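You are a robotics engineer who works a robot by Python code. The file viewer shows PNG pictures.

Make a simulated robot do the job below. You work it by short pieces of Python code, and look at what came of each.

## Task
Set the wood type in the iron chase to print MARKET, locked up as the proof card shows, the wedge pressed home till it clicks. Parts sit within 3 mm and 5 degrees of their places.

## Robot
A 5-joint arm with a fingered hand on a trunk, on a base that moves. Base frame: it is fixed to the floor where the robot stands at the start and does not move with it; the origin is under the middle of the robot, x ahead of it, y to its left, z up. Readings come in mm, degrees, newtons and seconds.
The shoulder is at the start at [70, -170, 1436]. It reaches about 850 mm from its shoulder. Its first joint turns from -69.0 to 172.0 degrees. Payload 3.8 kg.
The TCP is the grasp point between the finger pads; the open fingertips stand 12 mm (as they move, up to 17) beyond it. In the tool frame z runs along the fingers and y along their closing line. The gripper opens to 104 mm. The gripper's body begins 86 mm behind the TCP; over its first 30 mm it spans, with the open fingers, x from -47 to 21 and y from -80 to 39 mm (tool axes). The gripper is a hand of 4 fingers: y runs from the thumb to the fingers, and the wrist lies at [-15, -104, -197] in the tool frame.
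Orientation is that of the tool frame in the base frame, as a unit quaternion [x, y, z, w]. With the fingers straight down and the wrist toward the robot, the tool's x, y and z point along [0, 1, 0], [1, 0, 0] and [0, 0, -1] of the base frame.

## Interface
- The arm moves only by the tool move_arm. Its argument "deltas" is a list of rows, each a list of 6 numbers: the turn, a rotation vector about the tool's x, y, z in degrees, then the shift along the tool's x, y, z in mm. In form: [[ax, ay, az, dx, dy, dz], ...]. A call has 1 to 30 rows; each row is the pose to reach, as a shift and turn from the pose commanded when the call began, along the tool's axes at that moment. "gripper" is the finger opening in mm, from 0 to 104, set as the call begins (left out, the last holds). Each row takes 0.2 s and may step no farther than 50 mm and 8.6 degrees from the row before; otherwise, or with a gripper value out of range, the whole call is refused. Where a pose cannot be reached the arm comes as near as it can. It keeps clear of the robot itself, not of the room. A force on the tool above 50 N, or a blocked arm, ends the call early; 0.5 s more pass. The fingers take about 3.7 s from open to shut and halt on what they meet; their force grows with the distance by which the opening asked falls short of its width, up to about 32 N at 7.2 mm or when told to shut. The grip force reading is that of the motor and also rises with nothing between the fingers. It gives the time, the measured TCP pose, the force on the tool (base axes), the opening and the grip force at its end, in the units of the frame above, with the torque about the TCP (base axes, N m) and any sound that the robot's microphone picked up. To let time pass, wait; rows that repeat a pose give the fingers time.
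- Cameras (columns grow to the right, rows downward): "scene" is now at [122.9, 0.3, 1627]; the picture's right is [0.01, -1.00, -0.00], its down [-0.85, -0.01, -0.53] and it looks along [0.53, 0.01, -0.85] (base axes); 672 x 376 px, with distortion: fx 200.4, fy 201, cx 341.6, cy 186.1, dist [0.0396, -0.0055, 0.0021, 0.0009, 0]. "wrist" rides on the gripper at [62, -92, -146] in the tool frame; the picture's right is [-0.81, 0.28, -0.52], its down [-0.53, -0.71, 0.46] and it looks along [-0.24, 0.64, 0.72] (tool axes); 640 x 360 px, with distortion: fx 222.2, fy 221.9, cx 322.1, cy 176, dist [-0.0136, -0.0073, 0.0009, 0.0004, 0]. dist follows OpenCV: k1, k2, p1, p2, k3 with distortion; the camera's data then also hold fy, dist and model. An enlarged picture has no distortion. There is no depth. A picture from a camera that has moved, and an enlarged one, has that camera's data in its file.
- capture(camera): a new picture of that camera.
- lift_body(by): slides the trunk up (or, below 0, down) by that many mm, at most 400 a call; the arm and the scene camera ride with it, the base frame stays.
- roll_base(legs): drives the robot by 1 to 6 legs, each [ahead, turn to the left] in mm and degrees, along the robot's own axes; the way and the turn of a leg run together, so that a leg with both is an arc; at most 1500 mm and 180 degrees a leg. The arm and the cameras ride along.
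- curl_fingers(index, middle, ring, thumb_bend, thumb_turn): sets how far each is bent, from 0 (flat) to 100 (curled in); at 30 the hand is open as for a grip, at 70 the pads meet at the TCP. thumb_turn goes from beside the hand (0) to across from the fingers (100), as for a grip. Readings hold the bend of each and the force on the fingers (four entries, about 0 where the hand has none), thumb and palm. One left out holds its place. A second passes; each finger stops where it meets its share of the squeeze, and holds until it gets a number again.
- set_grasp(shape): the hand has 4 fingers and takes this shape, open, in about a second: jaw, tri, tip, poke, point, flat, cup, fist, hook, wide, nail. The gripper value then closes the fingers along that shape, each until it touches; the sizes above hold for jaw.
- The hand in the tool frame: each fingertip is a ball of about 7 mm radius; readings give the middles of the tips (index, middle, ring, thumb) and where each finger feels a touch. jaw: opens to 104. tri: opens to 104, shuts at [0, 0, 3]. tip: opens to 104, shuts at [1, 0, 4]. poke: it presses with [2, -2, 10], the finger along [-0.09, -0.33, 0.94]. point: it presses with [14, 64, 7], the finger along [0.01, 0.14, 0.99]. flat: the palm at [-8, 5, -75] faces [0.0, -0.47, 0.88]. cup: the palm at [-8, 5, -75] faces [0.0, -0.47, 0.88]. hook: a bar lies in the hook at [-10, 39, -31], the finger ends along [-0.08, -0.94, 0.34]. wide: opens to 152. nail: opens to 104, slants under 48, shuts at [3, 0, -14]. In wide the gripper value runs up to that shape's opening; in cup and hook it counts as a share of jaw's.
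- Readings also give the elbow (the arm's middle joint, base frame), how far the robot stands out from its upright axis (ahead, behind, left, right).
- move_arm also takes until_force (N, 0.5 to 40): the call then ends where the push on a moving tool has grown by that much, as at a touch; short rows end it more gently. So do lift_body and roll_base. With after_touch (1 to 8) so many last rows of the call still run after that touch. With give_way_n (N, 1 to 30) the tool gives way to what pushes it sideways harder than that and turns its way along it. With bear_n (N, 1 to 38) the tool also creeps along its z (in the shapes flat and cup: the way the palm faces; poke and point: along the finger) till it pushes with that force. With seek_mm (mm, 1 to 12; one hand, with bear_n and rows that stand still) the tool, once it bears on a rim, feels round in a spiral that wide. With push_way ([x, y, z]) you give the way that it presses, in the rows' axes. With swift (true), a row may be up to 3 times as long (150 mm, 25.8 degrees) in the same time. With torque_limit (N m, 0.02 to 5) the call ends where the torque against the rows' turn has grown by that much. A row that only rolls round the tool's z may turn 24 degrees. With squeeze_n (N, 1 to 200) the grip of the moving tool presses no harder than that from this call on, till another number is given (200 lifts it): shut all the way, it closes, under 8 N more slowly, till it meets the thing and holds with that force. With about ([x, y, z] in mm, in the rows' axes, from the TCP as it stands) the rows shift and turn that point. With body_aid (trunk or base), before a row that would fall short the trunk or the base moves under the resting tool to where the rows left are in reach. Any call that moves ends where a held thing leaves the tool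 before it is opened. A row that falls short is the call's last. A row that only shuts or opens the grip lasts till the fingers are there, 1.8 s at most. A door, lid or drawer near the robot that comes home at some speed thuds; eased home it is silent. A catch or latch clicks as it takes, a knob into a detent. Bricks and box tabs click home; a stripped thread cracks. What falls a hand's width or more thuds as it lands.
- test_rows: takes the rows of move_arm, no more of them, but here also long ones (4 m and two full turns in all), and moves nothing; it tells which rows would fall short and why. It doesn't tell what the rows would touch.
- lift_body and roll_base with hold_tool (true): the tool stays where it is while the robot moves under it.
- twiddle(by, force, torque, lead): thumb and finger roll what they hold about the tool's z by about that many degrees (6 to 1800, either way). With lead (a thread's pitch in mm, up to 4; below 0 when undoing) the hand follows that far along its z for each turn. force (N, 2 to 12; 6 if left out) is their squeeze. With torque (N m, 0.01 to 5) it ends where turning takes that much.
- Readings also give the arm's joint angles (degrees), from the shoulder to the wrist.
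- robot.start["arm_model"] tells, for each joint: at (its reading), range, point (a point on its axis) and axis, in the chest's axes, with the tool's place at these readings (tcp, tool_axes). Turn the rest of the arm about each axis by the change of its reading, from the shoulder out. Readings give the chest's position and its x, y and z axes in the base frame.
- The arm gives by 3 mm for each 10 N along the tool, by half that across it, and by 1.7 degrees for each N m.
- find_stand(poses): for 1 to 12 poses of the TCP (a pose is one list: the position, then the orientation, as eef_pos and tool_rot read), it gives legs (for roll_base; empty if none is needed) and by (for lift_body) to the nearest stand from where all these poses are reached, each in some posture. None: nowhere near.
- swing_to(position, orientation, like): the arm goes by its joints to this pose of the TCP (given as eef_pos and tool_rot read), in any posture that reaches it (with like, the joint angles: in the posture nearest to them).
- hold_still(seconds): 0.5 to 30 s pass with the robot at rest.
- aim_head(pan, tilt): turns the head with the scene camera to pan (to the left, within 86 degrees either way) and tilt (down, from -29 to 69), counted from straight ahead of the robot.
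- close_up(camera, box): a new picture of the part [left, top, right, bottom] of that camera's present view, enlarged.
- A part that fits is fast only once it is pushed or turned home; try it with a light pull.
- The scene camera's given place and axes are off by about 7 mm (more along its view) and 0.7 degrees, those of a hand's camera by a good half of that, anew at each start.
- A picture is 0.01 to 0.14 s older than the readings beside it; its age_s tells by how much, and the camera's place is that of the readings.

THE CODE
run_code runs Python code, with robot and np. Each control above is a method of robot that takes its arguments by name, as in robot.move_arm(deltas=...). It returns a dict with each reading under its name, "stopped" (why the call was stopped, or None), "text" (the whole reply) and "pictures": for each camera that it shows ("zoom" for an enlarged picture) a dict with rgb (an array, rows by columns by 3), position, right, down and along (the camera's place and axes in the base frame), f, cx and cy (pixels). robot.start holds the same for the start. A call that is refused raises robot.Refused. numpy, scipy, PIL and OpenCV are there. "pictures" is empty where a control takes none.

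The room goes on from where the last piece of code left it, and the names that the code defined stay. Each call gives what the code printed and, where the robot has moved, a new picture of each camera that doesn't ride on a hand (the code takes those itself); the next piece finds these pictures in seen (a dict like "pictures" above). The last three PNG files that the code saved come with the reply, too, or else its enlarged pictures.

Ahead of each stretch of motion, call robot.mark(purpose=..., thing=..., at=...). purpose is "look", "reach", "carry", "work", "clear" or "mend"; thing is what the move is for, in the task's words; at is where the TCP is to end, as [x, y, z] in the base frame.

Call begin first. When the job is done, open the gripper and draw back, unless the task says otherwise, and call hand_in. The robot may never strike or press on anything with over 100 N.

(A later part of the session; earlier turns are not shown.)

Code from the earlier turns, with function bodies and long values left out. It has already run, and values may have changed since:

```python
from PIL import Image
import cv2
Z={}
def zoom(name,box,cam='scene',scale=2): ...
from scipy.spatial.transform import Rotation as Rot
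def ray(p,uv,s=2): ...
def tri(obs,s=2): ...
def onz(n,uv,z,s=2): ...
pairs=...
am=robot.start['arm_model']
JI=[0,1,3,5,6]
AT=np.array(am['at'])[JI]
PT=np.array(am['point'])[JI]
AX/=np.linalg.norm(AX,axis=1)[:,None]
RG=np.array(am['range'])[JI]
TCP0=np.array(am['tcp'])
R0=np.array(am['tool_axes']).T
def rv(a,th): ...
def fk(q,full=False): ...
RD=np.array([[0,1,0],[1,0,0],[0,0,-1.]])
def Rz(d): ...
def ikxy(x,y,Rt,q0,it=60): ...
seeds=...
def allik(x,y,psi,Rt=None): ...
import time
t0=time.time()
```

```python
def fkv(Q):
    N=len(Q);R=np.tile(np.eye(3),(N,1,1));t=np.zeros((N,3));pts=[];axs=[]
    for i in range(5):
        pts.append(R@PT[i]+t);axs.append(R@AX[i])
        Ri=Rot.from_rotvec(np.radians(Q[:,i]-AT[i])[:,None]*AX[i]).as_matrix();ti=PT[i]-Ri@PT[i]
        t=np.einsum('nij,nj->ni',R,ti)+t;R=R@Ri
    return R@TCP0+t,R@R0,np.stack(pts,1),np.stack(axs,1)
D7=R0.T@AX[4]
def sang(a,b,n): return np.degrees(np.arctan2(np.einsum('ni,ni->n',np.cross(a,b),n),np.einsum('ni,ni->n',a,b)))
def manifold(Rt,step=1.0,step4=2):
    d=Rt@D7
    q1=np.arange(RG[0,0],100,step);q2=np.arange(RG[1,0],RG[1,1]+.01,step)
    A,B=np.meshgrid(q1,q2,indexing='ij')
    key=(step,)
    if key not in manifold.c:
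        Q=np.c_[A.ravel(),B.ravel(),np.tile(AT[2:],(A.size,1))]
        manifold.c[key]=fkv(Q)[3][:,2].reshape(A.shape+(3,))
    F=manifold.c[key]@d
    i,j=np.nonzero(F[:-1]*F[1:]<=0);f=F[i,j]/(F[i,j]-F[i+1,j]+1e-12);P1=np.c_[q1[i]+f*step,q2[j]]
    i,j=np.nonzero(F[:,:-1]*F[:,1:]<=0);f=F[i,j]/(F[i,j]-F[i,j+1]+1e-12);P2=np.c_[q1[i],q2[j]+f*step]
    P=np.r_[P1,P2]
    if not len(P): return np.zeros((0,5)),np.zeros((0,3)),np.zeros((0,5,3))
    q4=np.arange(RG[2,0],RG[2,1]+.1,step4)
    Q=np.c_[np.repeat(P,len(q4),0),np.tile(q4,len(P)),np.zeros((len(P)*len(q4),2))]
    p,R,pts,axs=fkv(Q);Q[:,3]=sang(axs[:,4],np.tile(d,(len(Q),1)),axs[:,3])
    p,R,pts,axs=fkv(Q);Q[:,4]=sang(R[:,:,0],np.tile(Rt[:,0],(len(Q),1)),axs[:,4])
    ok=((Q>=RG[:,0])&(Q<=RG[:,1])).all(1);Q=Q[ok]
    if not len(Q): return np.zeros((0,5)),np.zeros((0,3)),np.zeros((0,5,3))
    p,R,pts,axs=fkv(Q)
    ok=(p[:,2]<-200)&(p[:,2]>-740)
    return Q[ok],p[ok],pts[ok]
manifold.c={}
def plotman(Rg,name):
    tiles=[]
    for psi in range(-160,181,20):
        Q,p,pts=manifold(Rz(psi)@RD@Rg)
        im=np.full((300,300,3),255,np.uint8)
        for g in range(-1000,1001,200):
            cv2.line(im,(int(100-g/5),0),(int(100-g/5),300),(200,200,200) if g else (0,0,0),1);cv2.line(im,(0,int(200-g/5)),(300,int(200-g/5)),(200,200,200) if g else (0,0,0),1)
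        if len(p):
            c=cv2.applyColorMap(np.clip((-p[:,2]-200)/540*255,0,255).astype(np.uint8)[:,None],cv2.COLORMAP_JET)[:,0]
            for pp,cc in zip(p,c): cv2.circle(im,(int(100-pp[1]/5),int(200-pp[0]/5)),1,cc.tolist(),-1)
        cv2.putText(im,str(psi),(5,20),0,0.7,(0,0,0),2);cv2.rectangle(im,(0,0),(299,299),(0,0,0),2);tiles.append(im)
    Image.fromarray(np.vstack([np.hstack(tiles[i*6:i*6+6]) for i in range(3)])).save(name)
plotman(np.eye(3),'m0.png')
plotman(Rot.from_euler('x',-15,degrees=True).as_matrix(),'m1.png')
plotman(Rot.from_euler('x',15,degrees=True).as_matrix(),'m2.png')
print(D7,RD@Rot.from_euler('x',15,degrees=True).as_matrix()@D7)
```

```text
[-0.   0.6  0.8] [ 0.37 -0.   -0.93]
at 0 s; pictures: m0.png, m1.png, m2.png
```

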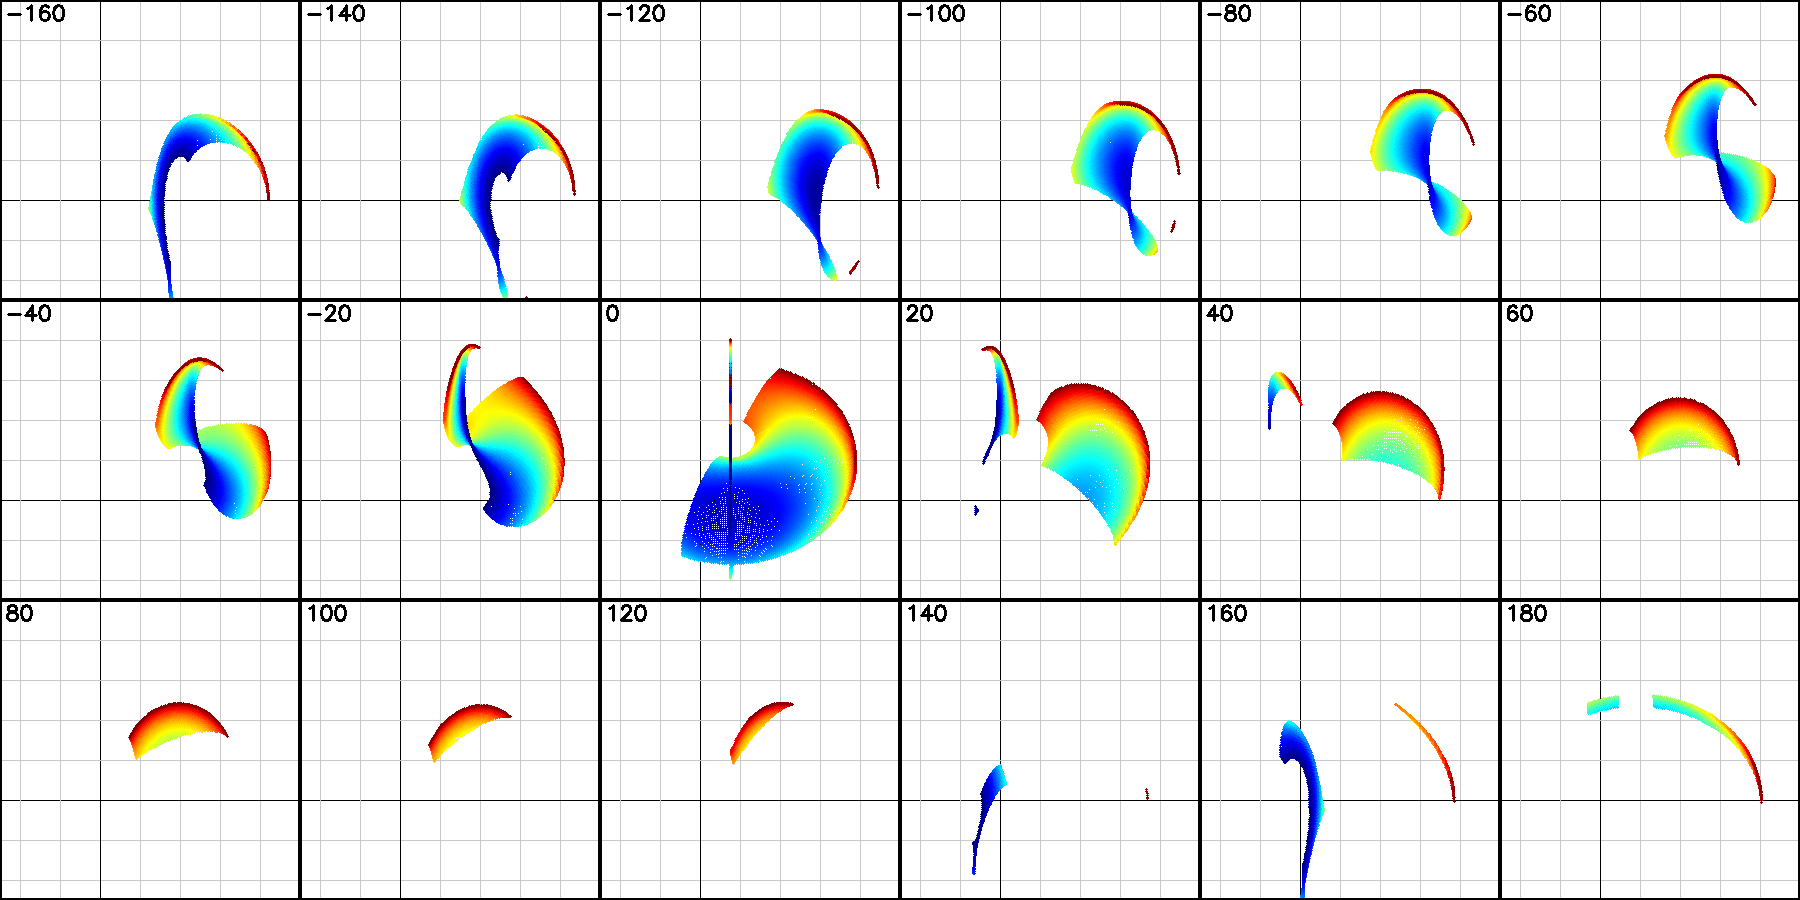

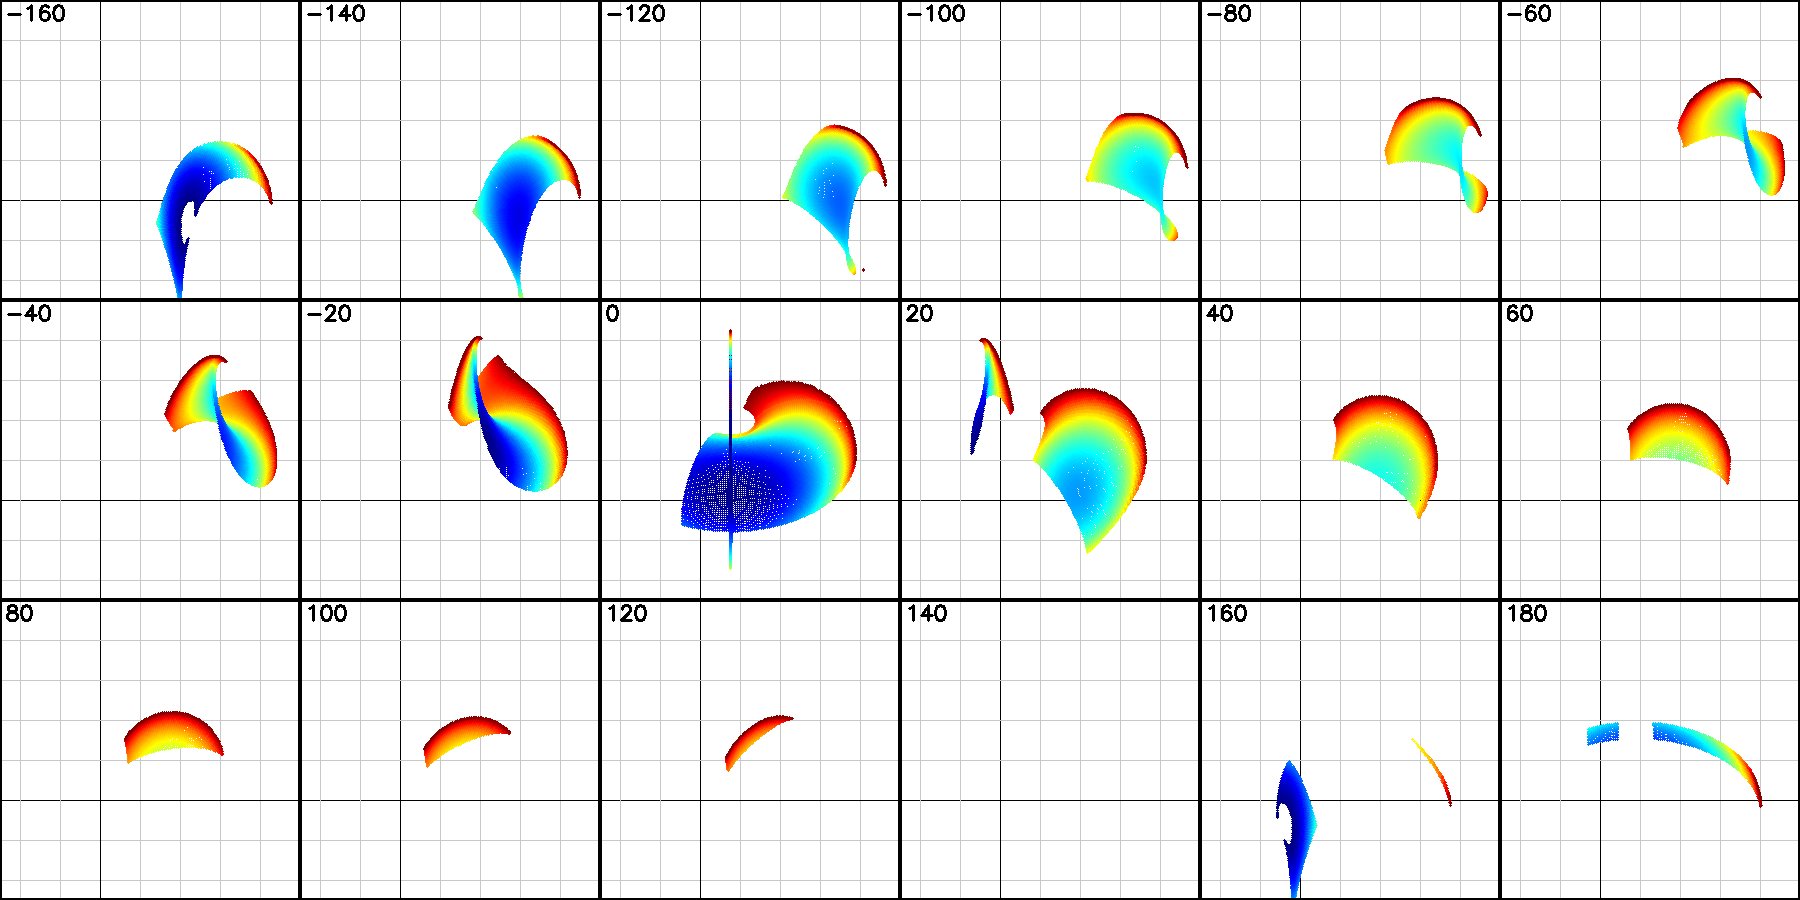

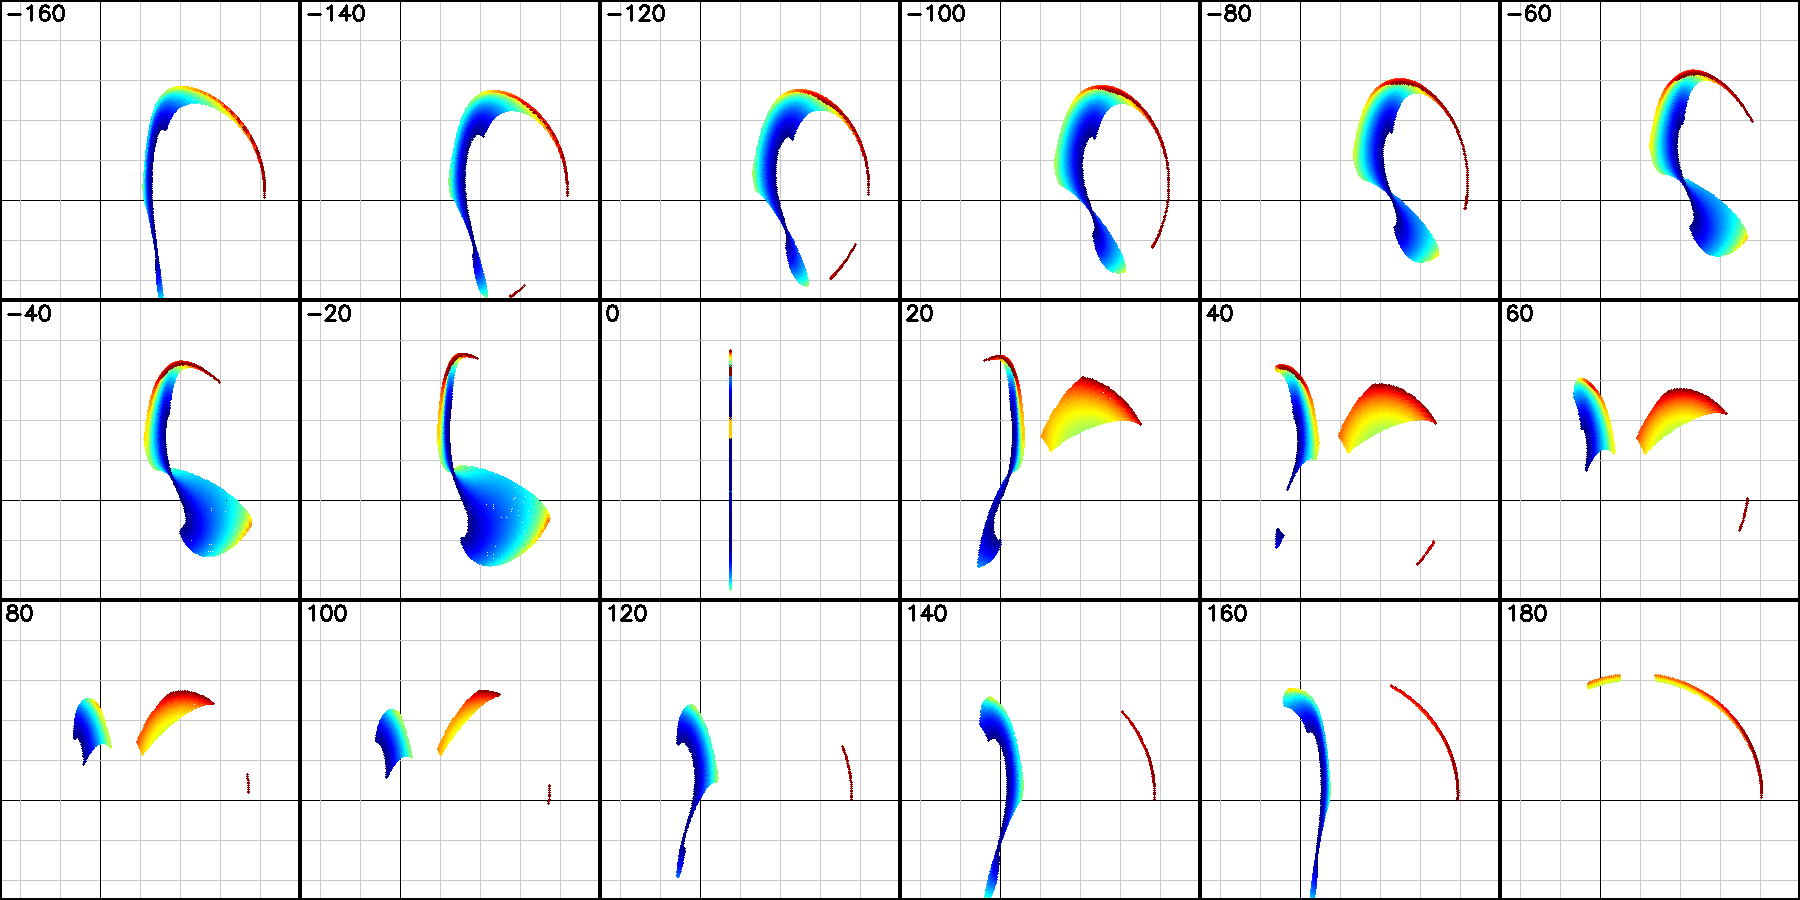

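```python
for dz in (20,40,60,80,-20,-40,-60):
    print(dz,robot.test_rows(deltas=[[0,0,0,0,0,dz]])['text'])
z0=735
def quad(n,pts,z):
    P=np.array([onz(n,u,z) for u in pts])[:,:2]
    e=[P[(i+1)%4]-P[i] for i in range(4)]
    return P.mean(0),[round(float(np.linalg.norm(v)),1) for v in e],[round(float(np.degrees(np.arctan2(v[1],v[0]))),1) for v in e]
Q0={'E':('L',[(341,137),(418,116),(455,208),(376,232)],20),'N':('L',[(409,285),(520,270),(540,374),(425,390)],20),'F':('L',[(450,485),(533,477),(547,591),(461,599)],20),
'K':('L',[(575,551),(715,538),(729,631),(585,646)],20),'W':('L',[(360,519),(404,514),(419,628),(374,633)],20),
'S1':('L',[(470,95),(1101,37),(1109,67),(473,128)],18),'in':('C',[(164,315),(970,252),(1032,477),(191,546)],15),'out':('C',[(120,285),(1001,218),(1083,511),(149,587)],15),
'yel':('C',[(930,325),(969,322),(1002,449),(962,453)],3),
'R':('R',[(509,246),(596,244),(627,334),(539,336)],20),'A':('R',[(738,297),(834,350),(780,418),(684,364)],20),'M':('R',[(681,463),(806,466),(834,568),(708,564)],20),'T':('R',[(545,507),(673,527),(676,598),(546,578)],20),'P':('R',[(592,109),(664,101),(710,184),(639,193)],20)}
for k,(n,pts,h) in Q0.items(): print(k,*quad(n,pts,z0+h))
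print('S2',onz('C',(929,73),z0+18),onz('C',(944,111),z0+18),onz('R',(544,104),z0+18),onz('R',(559,133),z0+18))
print('mat',onz('L',(308,76),z0),onz('L',(363,722),z0),onz('R',(698,73),z0),onz('R',(980,621),z0))
zoom('wb',[0,220,120,360],'wrist');zoom('sb',[280,250,400,310]);zoom('chair',[440,180,672,330]);
```

```text
20 would fall short: row 1 (row 1: the arm can't take that pose from this posture; short by 19.0 mm and 0.0 degrees; no clear posture reaches the last pose from here; with body_aid the robot looks for a place from which the rows are in reach)
fingertips at the last pose, as now bent (base frame): [[408.0, -556.0, 965.0], [409.0, -573.0, 964.0], [409.0, -590.0, 968.0], [291.0, -562.0, 966.0]]
40 would fall short: row 1 (row 1: the arm can't take that pose from this posture; short by 39.0 mm and 0.0 degrees; no clear posture reaches the last pose from here; it does with the tool turned by [-11.0, -11.0, 0.0] degrees about the base axes; with body_aid the robot looks for a place from which the rows are in reach)
fingertips at the last pose, as now bent (base frame): [[408.0, -556.0, 945.0], [409.0, -573.0, 944.0], [409.0, -590.0, 948.0], [291.0, -562.0, 946.0]]
60 would fall short: row 1 (row 1: the arm can't take that pose from this posture; short by 59.0 mm and 0.0 degrees; no clear posture reaches the last pose from here; with body_aid the robot looks for a place from which the rows are in reach)
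fingertips at the last pose, as now bent (base frame): [[408.0, -556.0, 925.0], [409.0, -573.0, 924.0], [409.0, -590.0, 928.0], [291.0, -562.0, 926.0]]
80 would fall short: row 1 (row 1: the arm can't take that pose from this posture; short by 79.0 mm and 0.0 degrees; no clear posture reaches the last pose from here; with body_aid the robot looks for a place from which the rows are in reach)
fingertips at the last pose, as now bent (base frame): [[408.0, -556.0, 905.0], [409.0, -573.0, 904.0], [409.0, -590.0, 908.0], [291.0, -562.0, 906.0]]
-20 would fall short: row 1 (row 1: the arm can't take that pose from this posture; short by 20.0 mm and 0.0 degrees; no clear posture reaches the last pose from here; it does with the tool turned by [21.0, -21.0, 0.0] degrees about the base axes; with body_aid the robot looks for a place from which the rows are in reach)
fingertips at the last pose, as now bent (base frame): [[408.0, -556.0, 1005.0], [409.0, -573.0, 1004.0], [409.0, -590.0, 1008.0], [291.0, -562.0, 1006.0]]
-40 would fall short: row 1 (row 1: the arm can't take that pose from this posture; short by 40.0 mm and 0.0 degrees; no clear posture reaches the last pose from here; it does with the base -200.0 mm ahead and 0.0 to the left and the trunk moved by -150.0; with body_aid the robot looks for a place from which the rows are in reach)
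fingertips at the last pose, as now bent (base frame): [[408.0, -556.0, 1025.0], [409.0, -573.0, 1024.0], [409.0, -590.0, 1028.0], [291.0, -562.0, 1026.0]]
-60 would fall short: row 1 (row 1: the arm can't take that pose from this posture; short by 60.0 mm and 0.0 degrees; no clear posture reaches the last pose from here; with body_aid the robot looks for a place from which the rows are in reach)
fingertips at the last pose, as now bent (base frame): [[408.0, -556.0, 1045.0], [409.0, -573.0, 1044.0], [409.0, -590.0, 1048.0], [291.0, -562.0, 1046.0]]
E [814.61  99.43] [32.6, 49.8, 33.0, 50.7] [-69.8, -160.0, 111.7, 19.5]
N [738.37  65.91] [43.7, 50.0, 44.3, 50.0] [-79.9, -169.4, 100.2, 10.0]
F [644.83  53.28] [31.1, 49.4, 31.4, 49.2] [-82.9, -172.5, 96.7, 7.2]
K [622.64  -3.3 ] [51.8, 39.3, 52.2, 39.9] [-83.2, -173.0, 97.4, 6.3]
W [629.31  92.39] [16.3, 48.8, 16.3, 48.7] [-81.8, -170.6, 97.9, 9.5]
S1 [865.36 -59.17] [262.9, 16.3, 263.1, 17.4] [-82.6, -173.0, 97.6, 6.3]
in [ 759.71 -118.89] [266.0, 90.1, 265.9, 90.2] [-83.8, -173.8, 96.2, 6.2]
out [ 759.33 -118.61] [292.5, 117.3, 293.1, 117.6] [-83.9, -174.0, 96.1, 5.7]
yel [ 773.01 -242.11] [13.0, 51.1, 13.1, 51.4] [-84.0, -174.4, 97.4, 5.5]
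R [ 830.97 -483.78] [38.7, 50.1, 38.2, 50.1] [-87.7, -177.8, 92.2, 2.8]
A [ 794.92 -557.68] [44.3, 49.0, 43.8, 49.2] [-130.3, 138.0, 50.0, -41.4]
M [ 713.18 -535.57] [51.8, 50.6, 50.8, 50.2] [-91.1, 177.3, 88.4, -1.5]
T [ 694.05 -470.62] [51.3, 35.2, 51.2, 35.5] [-100.5, 168.2, 79.8, -11.6]
P [ 914.41 -540.07] [34.6, 50.7, 33.6, 51.2] [-81.2, -170.3, 99.6, 10.8]
S2 [ 893.37 -239.94  753.  ] [ 876.59 -243.25  753.  ] [ 941.56 -498.24  753.  ] [ 923.84 -501.23  753.  ]
mat [881.53 142.01 735.  ] [578.43 100.48 735.  ] [ 978.9  -585.74  735.  ] [ 674.93 -625.67  735.  ]
wb {'f': 441.0, 'cx': 823.8, 'cy': -88.9} (358, 640, 3)
sb {'f': 1132.1, 'cx': 345.1, 'cy': -332.2} (378, 672, 3)
chair {'f': 519.4, 'cx': -174.3, 'cy': 17.0} (378, 672, 3)
at 0 s; pictures: scene, wb.png, sb.png, chair.png
```

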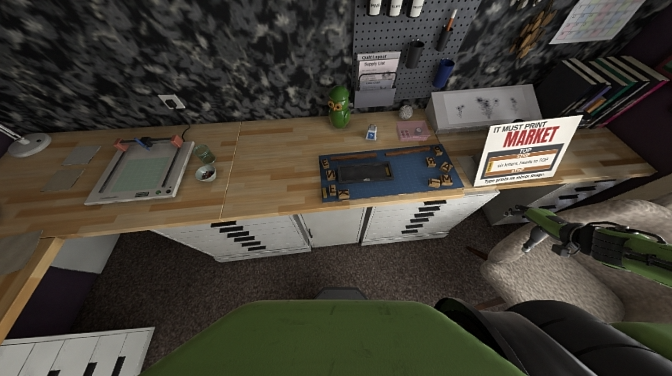

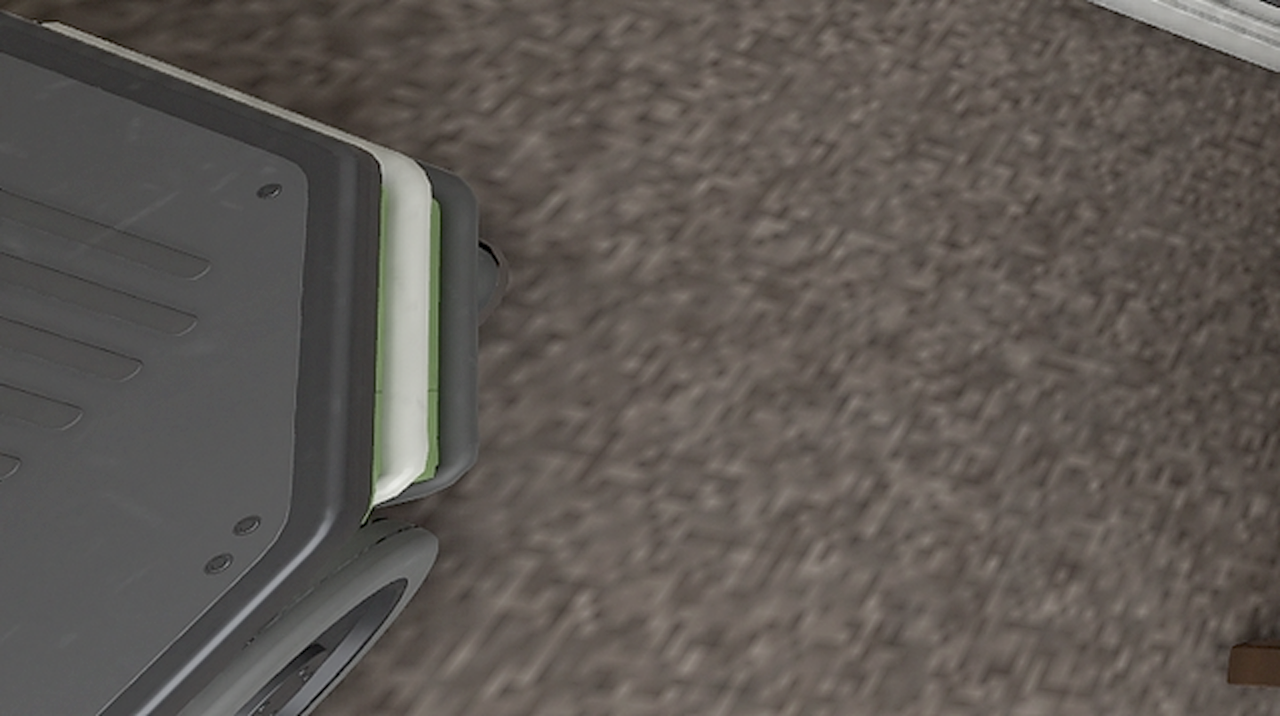

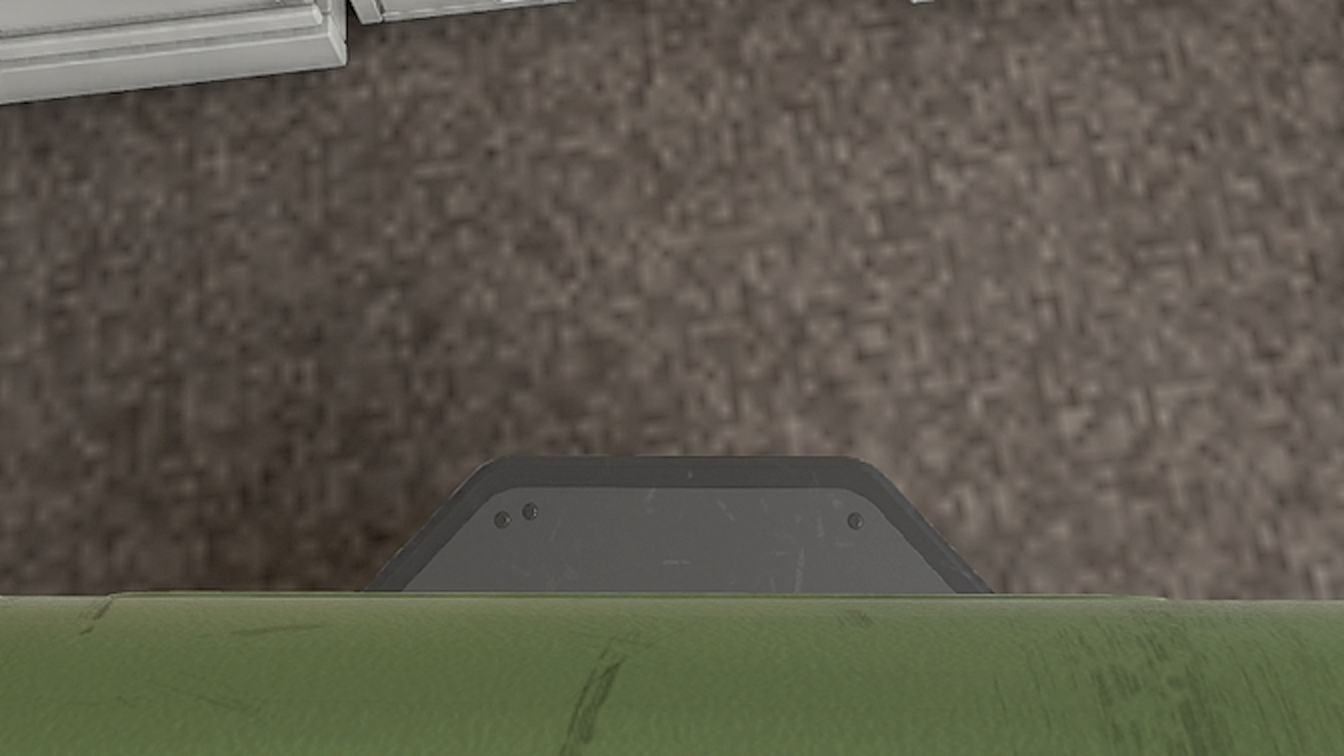

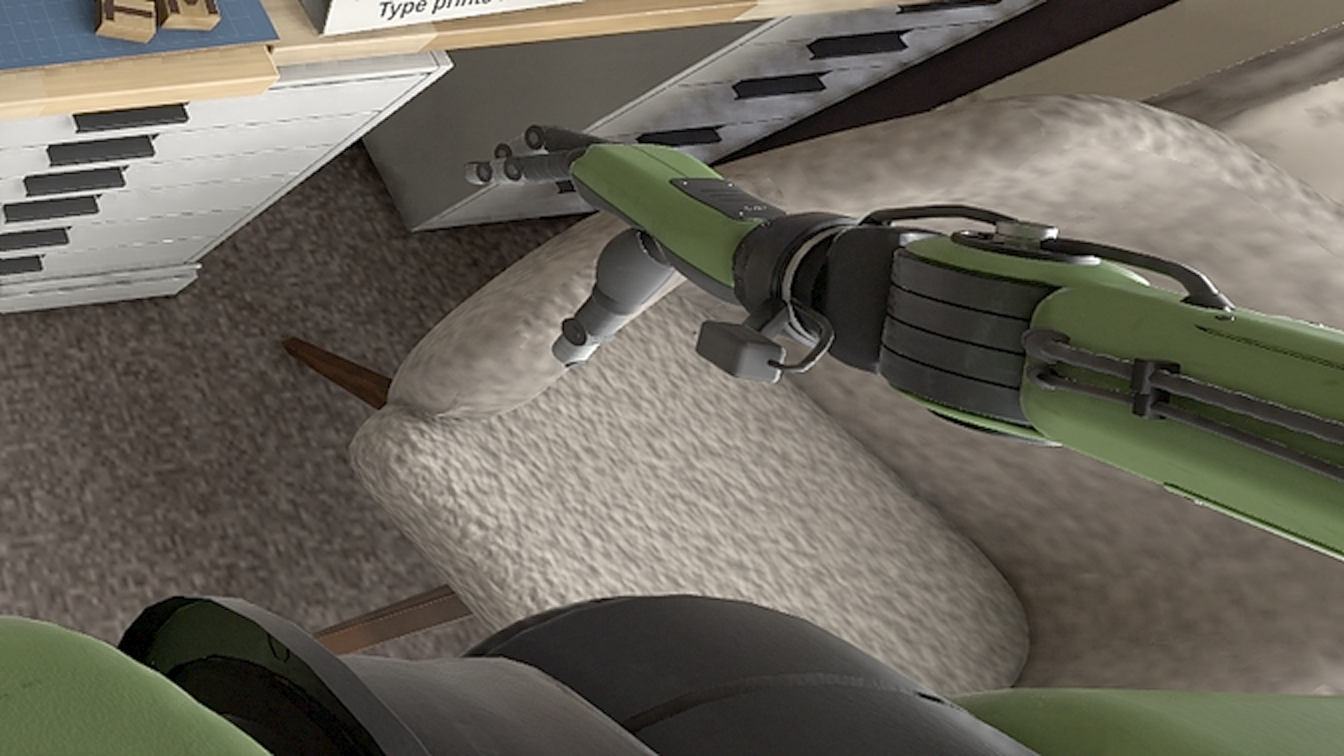

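```python
print('handle',tri([('wR',(171,626)),('chair',(78,132))]), tri([('wR',(205,559)),('chair',(73,116))]))
print('screw',tri([('wb',(269,191)),('sb',(855,521))]))
print('table corner',tri([('wR',(745,683)),('R',(975,690))]))
q0=AT.copy();p0,Rq0=fk(q0)
def rowto(p,R,p0,R0_): return np.r_[Rot.from_matrix(R0_.T@R).as_rotvec(degrees=True),R0_.T@(p-p0)].tolist()
for dq in ([0,5,0,0,5],[5,0,0,0,0],[0,20,10,10,0],[40,-50,0,-70,-20]):
    p,R=fk(q0+dq)
    for dz in (0,1,2,3,5,8):
        print(dq,dz,robot.test_rows(deltas=[rowto(p+[0,0,dz],R,p0,Rq0)])['text'].split('\n')[0][:200])
print(robot.test_rows(deltas=[[0,0,0,0,0,1]]))
print(robot.test_rows(deltas=[[0,0,0,0,30,0]])['text'])
print(robot.test_rows(deltas=[[0,0,0,0,0,i*2] for i in range(1,11)])['text'])
print(robot.test_rows(deltas=[[8,0,0,0,0,0]])['text'])
qq=Rot.from_matrix(Rz(6)@RD).as_quat().tolist()
print(robot.find_stand(poses=[[760,-119,760]+qq]))
print(robot.find_stand(poses=[[760,-119,760]+qq,[760,-119,800]+qq,[865,-59,760]+qq]))
```

```text
handle (array([ 607.38, -436.94,  649.95]), [5.2, 5.2]) (array([ 624.87, -432.42,  662.7 ]), [0.1, 0.1])
screw (array([220.22, -88.01, 246.66]), [3.9, 3.9])
table corner (array([ 637.79, -608.22,  746.69]), [2.7, 2.7])
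[0, 5, 0, 0, 5] 0 every row is in reach
[0, 5, 0, 0, 5] 1 every row is in reach
[0, 5, 0, 0, 5] 2 every row is in reach
[0, 5, 0, 0, 5] 3 would fall short: row 1 (row 1: the arm can't take that pose from this posture; short by 13.0 mm and 0.0 degrees; no clear posture reaches the last pose from here; with body_aid the robot looks for a 
[0, 5, 0, 0, 5] 5 would fall short: row 1 (row 1: the arm can't take that pose from this posture; short by 20.0 mm and 0.0 degrees; no clear posture reaches the last pose from here; with body_aid the robot looks for a 
[0, 5, 0, 0, 5] 8 would fall short: row 1 (row 1: the arm can't take that pose from this posture; short by 31.0 mm and 0.0 degrees; no clear posture reaches the last pose from here; it does with the tool turned by [11.
[5, 0, 0, 0, 0] 0 every row is in reach
[5, 0, 0, 0, 0] 1 every row is in reach
[5, 0, 0, 0, 0] 2 every row is in reach
[5, 0, 0, 0, 0] 3 would fall short: row 1 (row 1: the arm can't take that pose from this posture; short by 12.0 mm and 1.0 degrees; no clear posture reaches the last pose from here; with body_aid the robot looks for a 
[5, 0, 0, 0, 0] 5 would fall short: row 1 (row 1: the arm can't take that pose from this posture; short by 37.0 mm and 4.0 degrees; no clear posture reaches the last pose from here; it does with the tool turned by [11.
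[5, 0, 0, 0, 0] 8 would fall short: row 1 (row 1: the arm can't take that pose from this posture; short by 43.0 mm and 4.0 degrees; no clear posture reaches the last pose from here; it does with the tool turned by [11.
[0, 20, 10, 10, 0] 0 would fall short: row 1 (row 1: the arm can't take that pose from this posture; short by 140.0 mm and 24.0 degrees; another posture of the arm reaches the last pose; with body_aid the robot looks for 
[0, 20, 10, 10, 0] 1 would fall short: row 1 (row 1: the arm can't take that pose from this posture; short by 140.0 mm and 24.0 degrees; another posture of the arm reaches the last pose; with body_aid the robot looks for 
[0, 20, 10, 10, 0] 2 would fall short: row 1 (row 1: the arm can't take that pose from this posture; short by 141.0 mm and 24.0 degrees; another posture of the arm reaches the last pose; with body_aid the robot looks for 
[0, 20, 10, 10, 0] 3 would fall short: row 1 (row 1: the arm can't take that pose from this posture; short by 150.0 mm and 26.0 degrees; no clear posture reaches the last pose from here; it does with the tool turned by [1
[0, 20, 10, 10, 0] 5 would fall short: row 1 (row 1: the arm can't take that pose from this posture; short by 152.0 mm and 26.0 degrees; no clear posture reaches the last pose from here; it does with the tool turned by [7
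[0, 20, 10, 10, 0] 8 would fall short: row 1 (row 1: the arm can't take that pose from this posture; short by 153.0 mm and 26.0 degrees; no clear posture reaches the last pose from here; it does with the tool turned by [7
[40, -50, 0, -70, -20] 0 would fall short: row 1 (row 1: the arm can't take that pose from this posture; short by 133.0 mm and 60.0 degrees; another posture of the arm reaches the last pose; with body_aid the robot looks for 
[40, -50, 0, -70, -20] 1 would fall short: row 1 (row 1: the arm can't take that pose from this posture; short by 131.0 mm and 59.0 degrees; another posture of the arm reaches the last pose; with body_aid the robot looks for 
[40, -50, 0, -70, -20] 2 would fall short: row 1 (row 1: the arm can't take that pose from this posture; short by 130.0 mm and 59.0 degrees; another posture of the arm reaches the last pose; with body_aid the robot looks for 
[40, -50, 0, -70, -20] 3 would fall short: row 1 (row 1: the arm can't take that pose from this posture; short by 127.0 mm and 58.0 degrees; another posture of the arm reaches the last pose; with body_aid the robot looks for 
[40, -50, 0, -70, -20] 5 would fall short: row 1 (row 1: the arm can't take that pose from this posture; short by 125.0 mm and 58.0 degrees; another posture of the arm reaches the last pose; with body_aid the robot looks for 
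[40, -50, 0, -70, -20] 8 would fall short: row 1 (row 1: the arm can't take that pose from this posture; short by 122.0 mm and 58.0 degrees; another posture of the arm reaches the last pose; with body_aid the robot looks for 
{'stopped': None, 'text': 'every row is in reach\nfingertips at the last pose, as now bent (base frame): [[408.0, -556.0, 984.0], [409.0, -573.0, 983.0], [409.0, -590.0, 987.0], [291.0, -562.0, 985.0]]', 'every row is in reach': '', 'fingertips at the last pose, as now bent (base frame)': [[408.0, -556.0, 984.0], [409.0, -573.0, 983.0], [409.0, -590.0, 987.0], [291.0, -562.0, 985.0]], 'pictures': {}}
would fall short: row 1 (row 1: the arm can't take that pose from this posture; short by 28.0 mm and 0.0 degrees; no clear posture reaches the last pose from here; it does with the tool turned by [0.0, -15.0, 0.0] degrees about the base axes; with body_aid the robot looks for a place from which the rows are in reach)
fingertips at the last pose, as now bent (base frame): [[438.0, -556.0, 985.0], [439.0, -573.0, 984.0], [439.0, -590.0, 988.0], [321.0, -562.0, 986.0]]
would fall short: row 3, 4, 5, 6, 7, 8, 9, 10 (row 3: the arm can't take that pose from this posture; short by 5.0 mm and 0.0 degrees; no clear posture reaches the last pose from here; with body_aid the robot looks for a place from which the rows are in reach)
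fingertips at the last pose, as now bent (base frame): [[408.0, -556.0, 965.0], [409.0, -573.0, 964.0], [409.0, -590.0, 968.0], [291.0, -562.0, 966.0]]
every row is in reach
fingertips at the last pose, as now bent (base frame): [[407.0, -556.0, 977.0], [408.0, -573.0, 976.0], [409.0, -590.0, 979.0], [292.0, -562.0, 994.0]]
{'stopped': None, 'text': 'legs: [[150.0, 0.0]]\nby: -300.0', 'legs': [[150.0, 0.0]], 'by': -300.0, 'pictures': {}}
{'stopped': None, 'text': 'legs: None\nby: None', 'legs': None, 'by': None, 'pictures': {}}
at 0 s; pictures: scene
```

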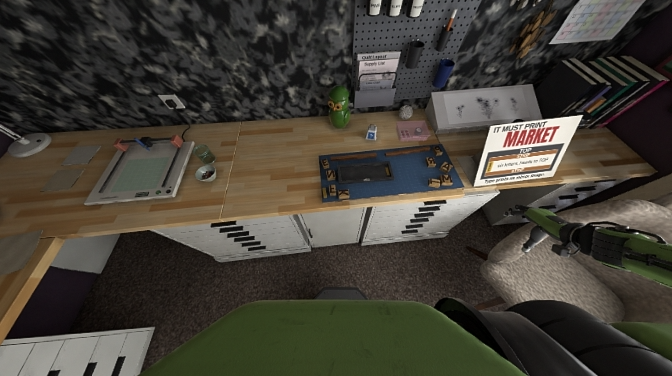

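```python
t0=time.time()
DB=[]
for psi in range(-178,181,4):
    Q,p,pts=manifold(Rz(psi)@RD,1.5,3)
    if len(Q): DB.append(np.c_[Q,p,np.full(len(Q),psi),pts[:,2],pts[:,3]])
DB=np.vstack(DB)
mar=np.minimum(DB[:,:5]-RG[:,0],RG[:,1]-DB[:,:5]).min(1)
DB=DB[(mar>4)&(DB[:,2]>15)&(DB[:,11]-DB[:,7]>130)]
rr=np.hypot(DB[:,5],DB[:,6]);be=np.degrees(np.arctan2(DB[:,6],DB[:,5]));de=(DB[:,8]-be+180)%360-180
print(len(DB),time.time()-t0)
ims=[]
for sel in (DB[:,1]<75,DB[:,1]>=75):
    im=np.full((500,1080,3),255,np.uint8)
    c=cv2.applyColorMap(np.clip((-DB[:,7]-200)/540*255,0,255).astype(np.uint8)[:,None],cv2.COLORMAP_JET)[:,0]
    idx=np.nonzero(sel&(rr>400)&(be>-100))[0];idx=idx[np.argsort(-DB[idx,7])]
    for i in idx: cv2.circle(im,(int(540+3*de[i]),int(900-rr[i])),2,c[i].tolist(),-1)
    for g in range(-180,181,30): cv2.line(im,(540+3*g,0),(540+3*g,500),(0,0,0),1);cv2.putText(im,str(g),(542+3*g,15),0,0.5,(0,0,0),1)
    for g in range(400,901,100): cv2.line(im,(0,900-g),(1080,900-g),(0,0,0),1);cv2.putText(im,str(g),(2,897-g),0,0.5,(0,0,0),1)
    ims.append(im)
Image.fromarray(np.vstack(ims)).save('polar.png')
```

```text
203582 2.136751651763916
at 0 s; pictures: polar.png
```

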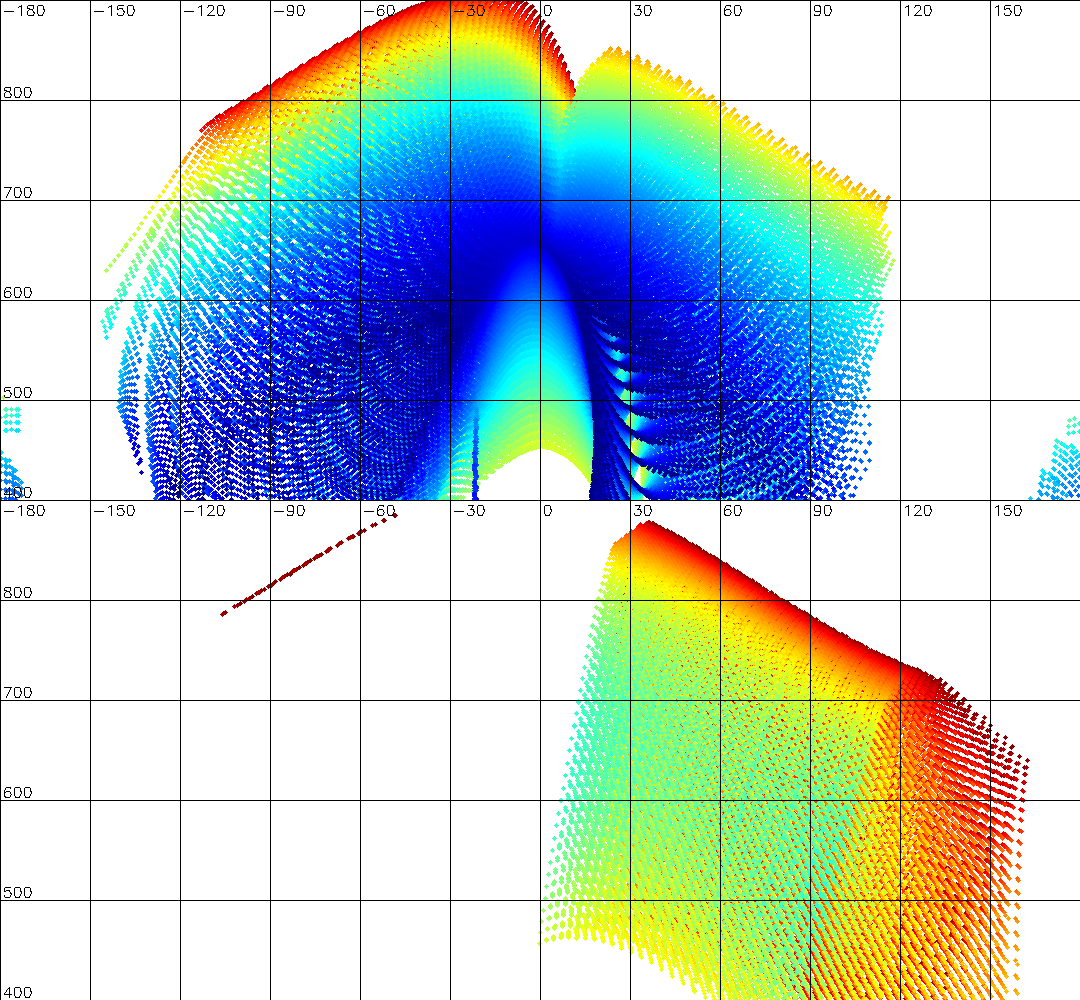

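```python
from scipy.spatial import cKDTree
KT=cKDTree(np.c_[DB[:,5],DB[:,6],200*np.cos(np.radians(DB[:,8])),200*np.sin(np.radians(DB[:,8]))])
def wrench(q):
    p,R,pts,axs=fk(q,True);J=np.vstack([np.cross(axs,p-pts).T,axs.T*200])
    U,S,Vt=np.linalg.svd(J);return U[:,5],S[-1]
def cands(b,xy,Psi,hs=np.arange(-40,101,2.)):
    out=[]
    for h in hs:
        l=Rz(-h)[:2,:2]@(np.array(xy)-b);psi=Psi-h
        d,i=KT.query([l[0],l[1],200*np.cos(np.radians(psi)),200*np.sin(np.radians(psi))],k=12,distance_upper_bound=30)
        sd=[]
        for dd,ii in zip(d,i):
            if np.isfinite(dd) and not any(np.abs(DB[ii,:5]-s).max()<25 for s in sd): sd.append(DB[ii,:5])
        got=[]
        for s in sd:
            r=ikxy(l[0],l[1],Rz(psi)@RD,s,15)
            if r is None: continue
            q,z,pts=r
            m=np.minimum(q-RG[:,0],RG[:,1]-q).min()
            if m<6 or q[2]<25 or z>-260 or z<-640 or pts[2,2]-z<170 or any(np.abs(q-g).max()<2 for g in got): continue
            got.append(q);out.append(np.r_[h,q,z,m])
    return np.array(out)
CH=np.array([759.5,-119.]);CA=6.2
def chxy(u,v): return CH+Rz(CA)[:2,:2]@np.array([v,-u])
seq=[('S2',(909,-371),10.5),('pS2',chxy(0,-35),6.2),('S1',(865,-59),7.4),('pS1',chxy(0,35),6.2),('M',(713,-536),-92),('pM',chxy(-90,0),96.2),('A',(795,-558),-131.5),('pA',chxy(-30,0),96.2),('R',(831,-484),-87.5),('pR',chxy(15,0),96.2),('K',(623,-3),-83),('pK',chxy(35,0),6.2),('E',(815,99),20),('pE',chxy(62,0),6.2),('T',(694,-471),-100),('pT',chxy(100,0),6.2),('W',(629,92),9),('pW',chxy(124,0),6.2)]
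def plan(b,seq,show=True):
    b=np.array(b,float);C=[cands(b,xy,P) for n,xy,P in seq]
    if any(len(c)==0 for c in C): print(b,'no',[s[0] for s,c in zip(seq,C) if len(c)==0]);return
    prev=np.r_[-20,AT,-448,0][None];cost=np.zeros(1);bk=[]
    for c in C:
        D=np.abs(c[:,None]-prev[None]);T=D[...,0]/25+D[...,1:6].max(-1)/50+D[...,6]/120+cost[None]
        bk.append(T.argmin(1));cost=T.min(1)+np.maximum(0,15-c[:,7])*0.1;prev=c
    i=cost.argmin();res=[]
    for c,k in zip(C[::-1],bk[::-1]): res.append(c[i]);i=k[i]
    res=res[::-1];print(b,'cost',cost.min())
    if show:
        for s,r,c in zip(seq,res,C):
            w,sv=wrench(r[1:6]);Rw=Rz(r[0]-CA);print(s[0],r.round(),'h range',c[:,0].min(),c[:,0].max(),'w',Rw@w[:3],Rw@w[3:],round(sv))
    return res
t0=time.time()
for b in [(215,-170),(180,-170),(215,-260),(190,-80)]: plan(b,seq)
print(time.time()-t0)
```

```text
[ 215. -170.] no ['K']
[ 180. -170.] cost 50.33656263216711
S2 [  54.  -59.   86.   67.   -1.  122. -455.    7.] h range 54.0 76.0 w [ 0.61 -0.01 -0.7 ] [0.01 0.37 0.02] 63
pS2 [  46.  -12.   29.  109.  -71.   53. -495.   35.] h range 44.0 72.0 w [ 0.17 -0.24  0.16] [0.5  0.72 0.35] 103
S1 [  42.   20.   20.   71.  -60.   33. -502.   43.] h range 40.0 54.0 w [ 0.06 -0.26  0.1 ] [0.68 0.48 0.47] 112
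pS1 [  40.    5.   22.   89.  -64.   38. -515.   45.] h range 38.0 84.0 w [ 0.11 -0.26  0.11] [0.64 0.55 0.44] 122
M [  20.    6.   36.   76.  -94.  105. -519.   21.] h range 16.0 28.0 w [ 0.22  0.22 -0.2 ] [-0.91  0.19 -0.03] 103
pM [  58.  -52.  109.   97.   16.   78. -378.   14.] h range 48.0 100.0 w [ 0.35  0.52 -0.65] [0.22 0.32 0.17] 101
A [  26.   40.   42.   32. -102.  122. -442.   13.] h range 26.0 26.0 w [-0.55  0.14  0.17] [ 0.28 -0.74  0.15] 64
pA [  52.  -52.  110.   96.   20.   74. -375.   14.] h range 44.0 100.0 w [-0.4  -0.47  0.63] [-0.26 -0.35 -0.18] 105
R [  38.   23.   39.   25.  -65.  104. -582.   23.] h range 28.0 38.0 w [-0.51  0.04  0.41] [ 0.59 -0.43  0.2 ] 41
pR [  72.  -59.   75.   75.   30.   55. -508.    7.] h range 40.0 100.0 w [ 0.36  0.15 -0.69] [-0.02  0.54  0.3 ] 100
K [  72.    3.   18.   72. -108.  149. -612.    7.] h range 72.0 72.0 w [-0.12  0.23 -0.13] [-0.64 -0.6   0.39] 101
pK [  64.  -29.   43.   86.  -44.   84. -596.   37.] h range 34.0 72.0 w [ 0.22 -0.01  0.14] [0.05 0.96 0.06] 103
E [  66.   15.   26.   52.  -41.   45. -602.   49.] h range 56.0 70.0 w [ 0.13 -0.18  0.14] [0.41 0.77 0.41] 83
pE [  60.  -26.   41.   81.  -39.   77. -612.   40.] h range 28.0 68.0 w [ 0.22 -0.03  0.12] [0.15 0.95 0.13] 107
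T [  30.    3.   31.   60.  -85.  122. -622.   30.] h range 24.0 30.0 w [ 0.16  0.2  -0.24] [-0.92  0.06  0.14] 86
pT [  62.  -36.   48.   83.  -36.   89. -596.   30.] h range 18.0 62.0 w [0.24 0.05 0.07] [-0.04  0.97  0.  ] 101
W [  92.  -33.   44.  110.  -80.  107. -529.   33.] h range 80.0 100.0 w [ 0.27 -0.02  0.26] [-0.15  0.91 -0.05] 89
pW [  60.  -53.   68.   98.  -40.  112. -523.   13.] h range 12.0 60.0 w [-0.26 -0.24  0.14] [ 0.42 -0.78  0.25] 59
[ 215. -260.] no ['K']
[190. -80.] no ['K']
1.931140661239624
at 0 s; pictures: none, as the robot has not moved
```

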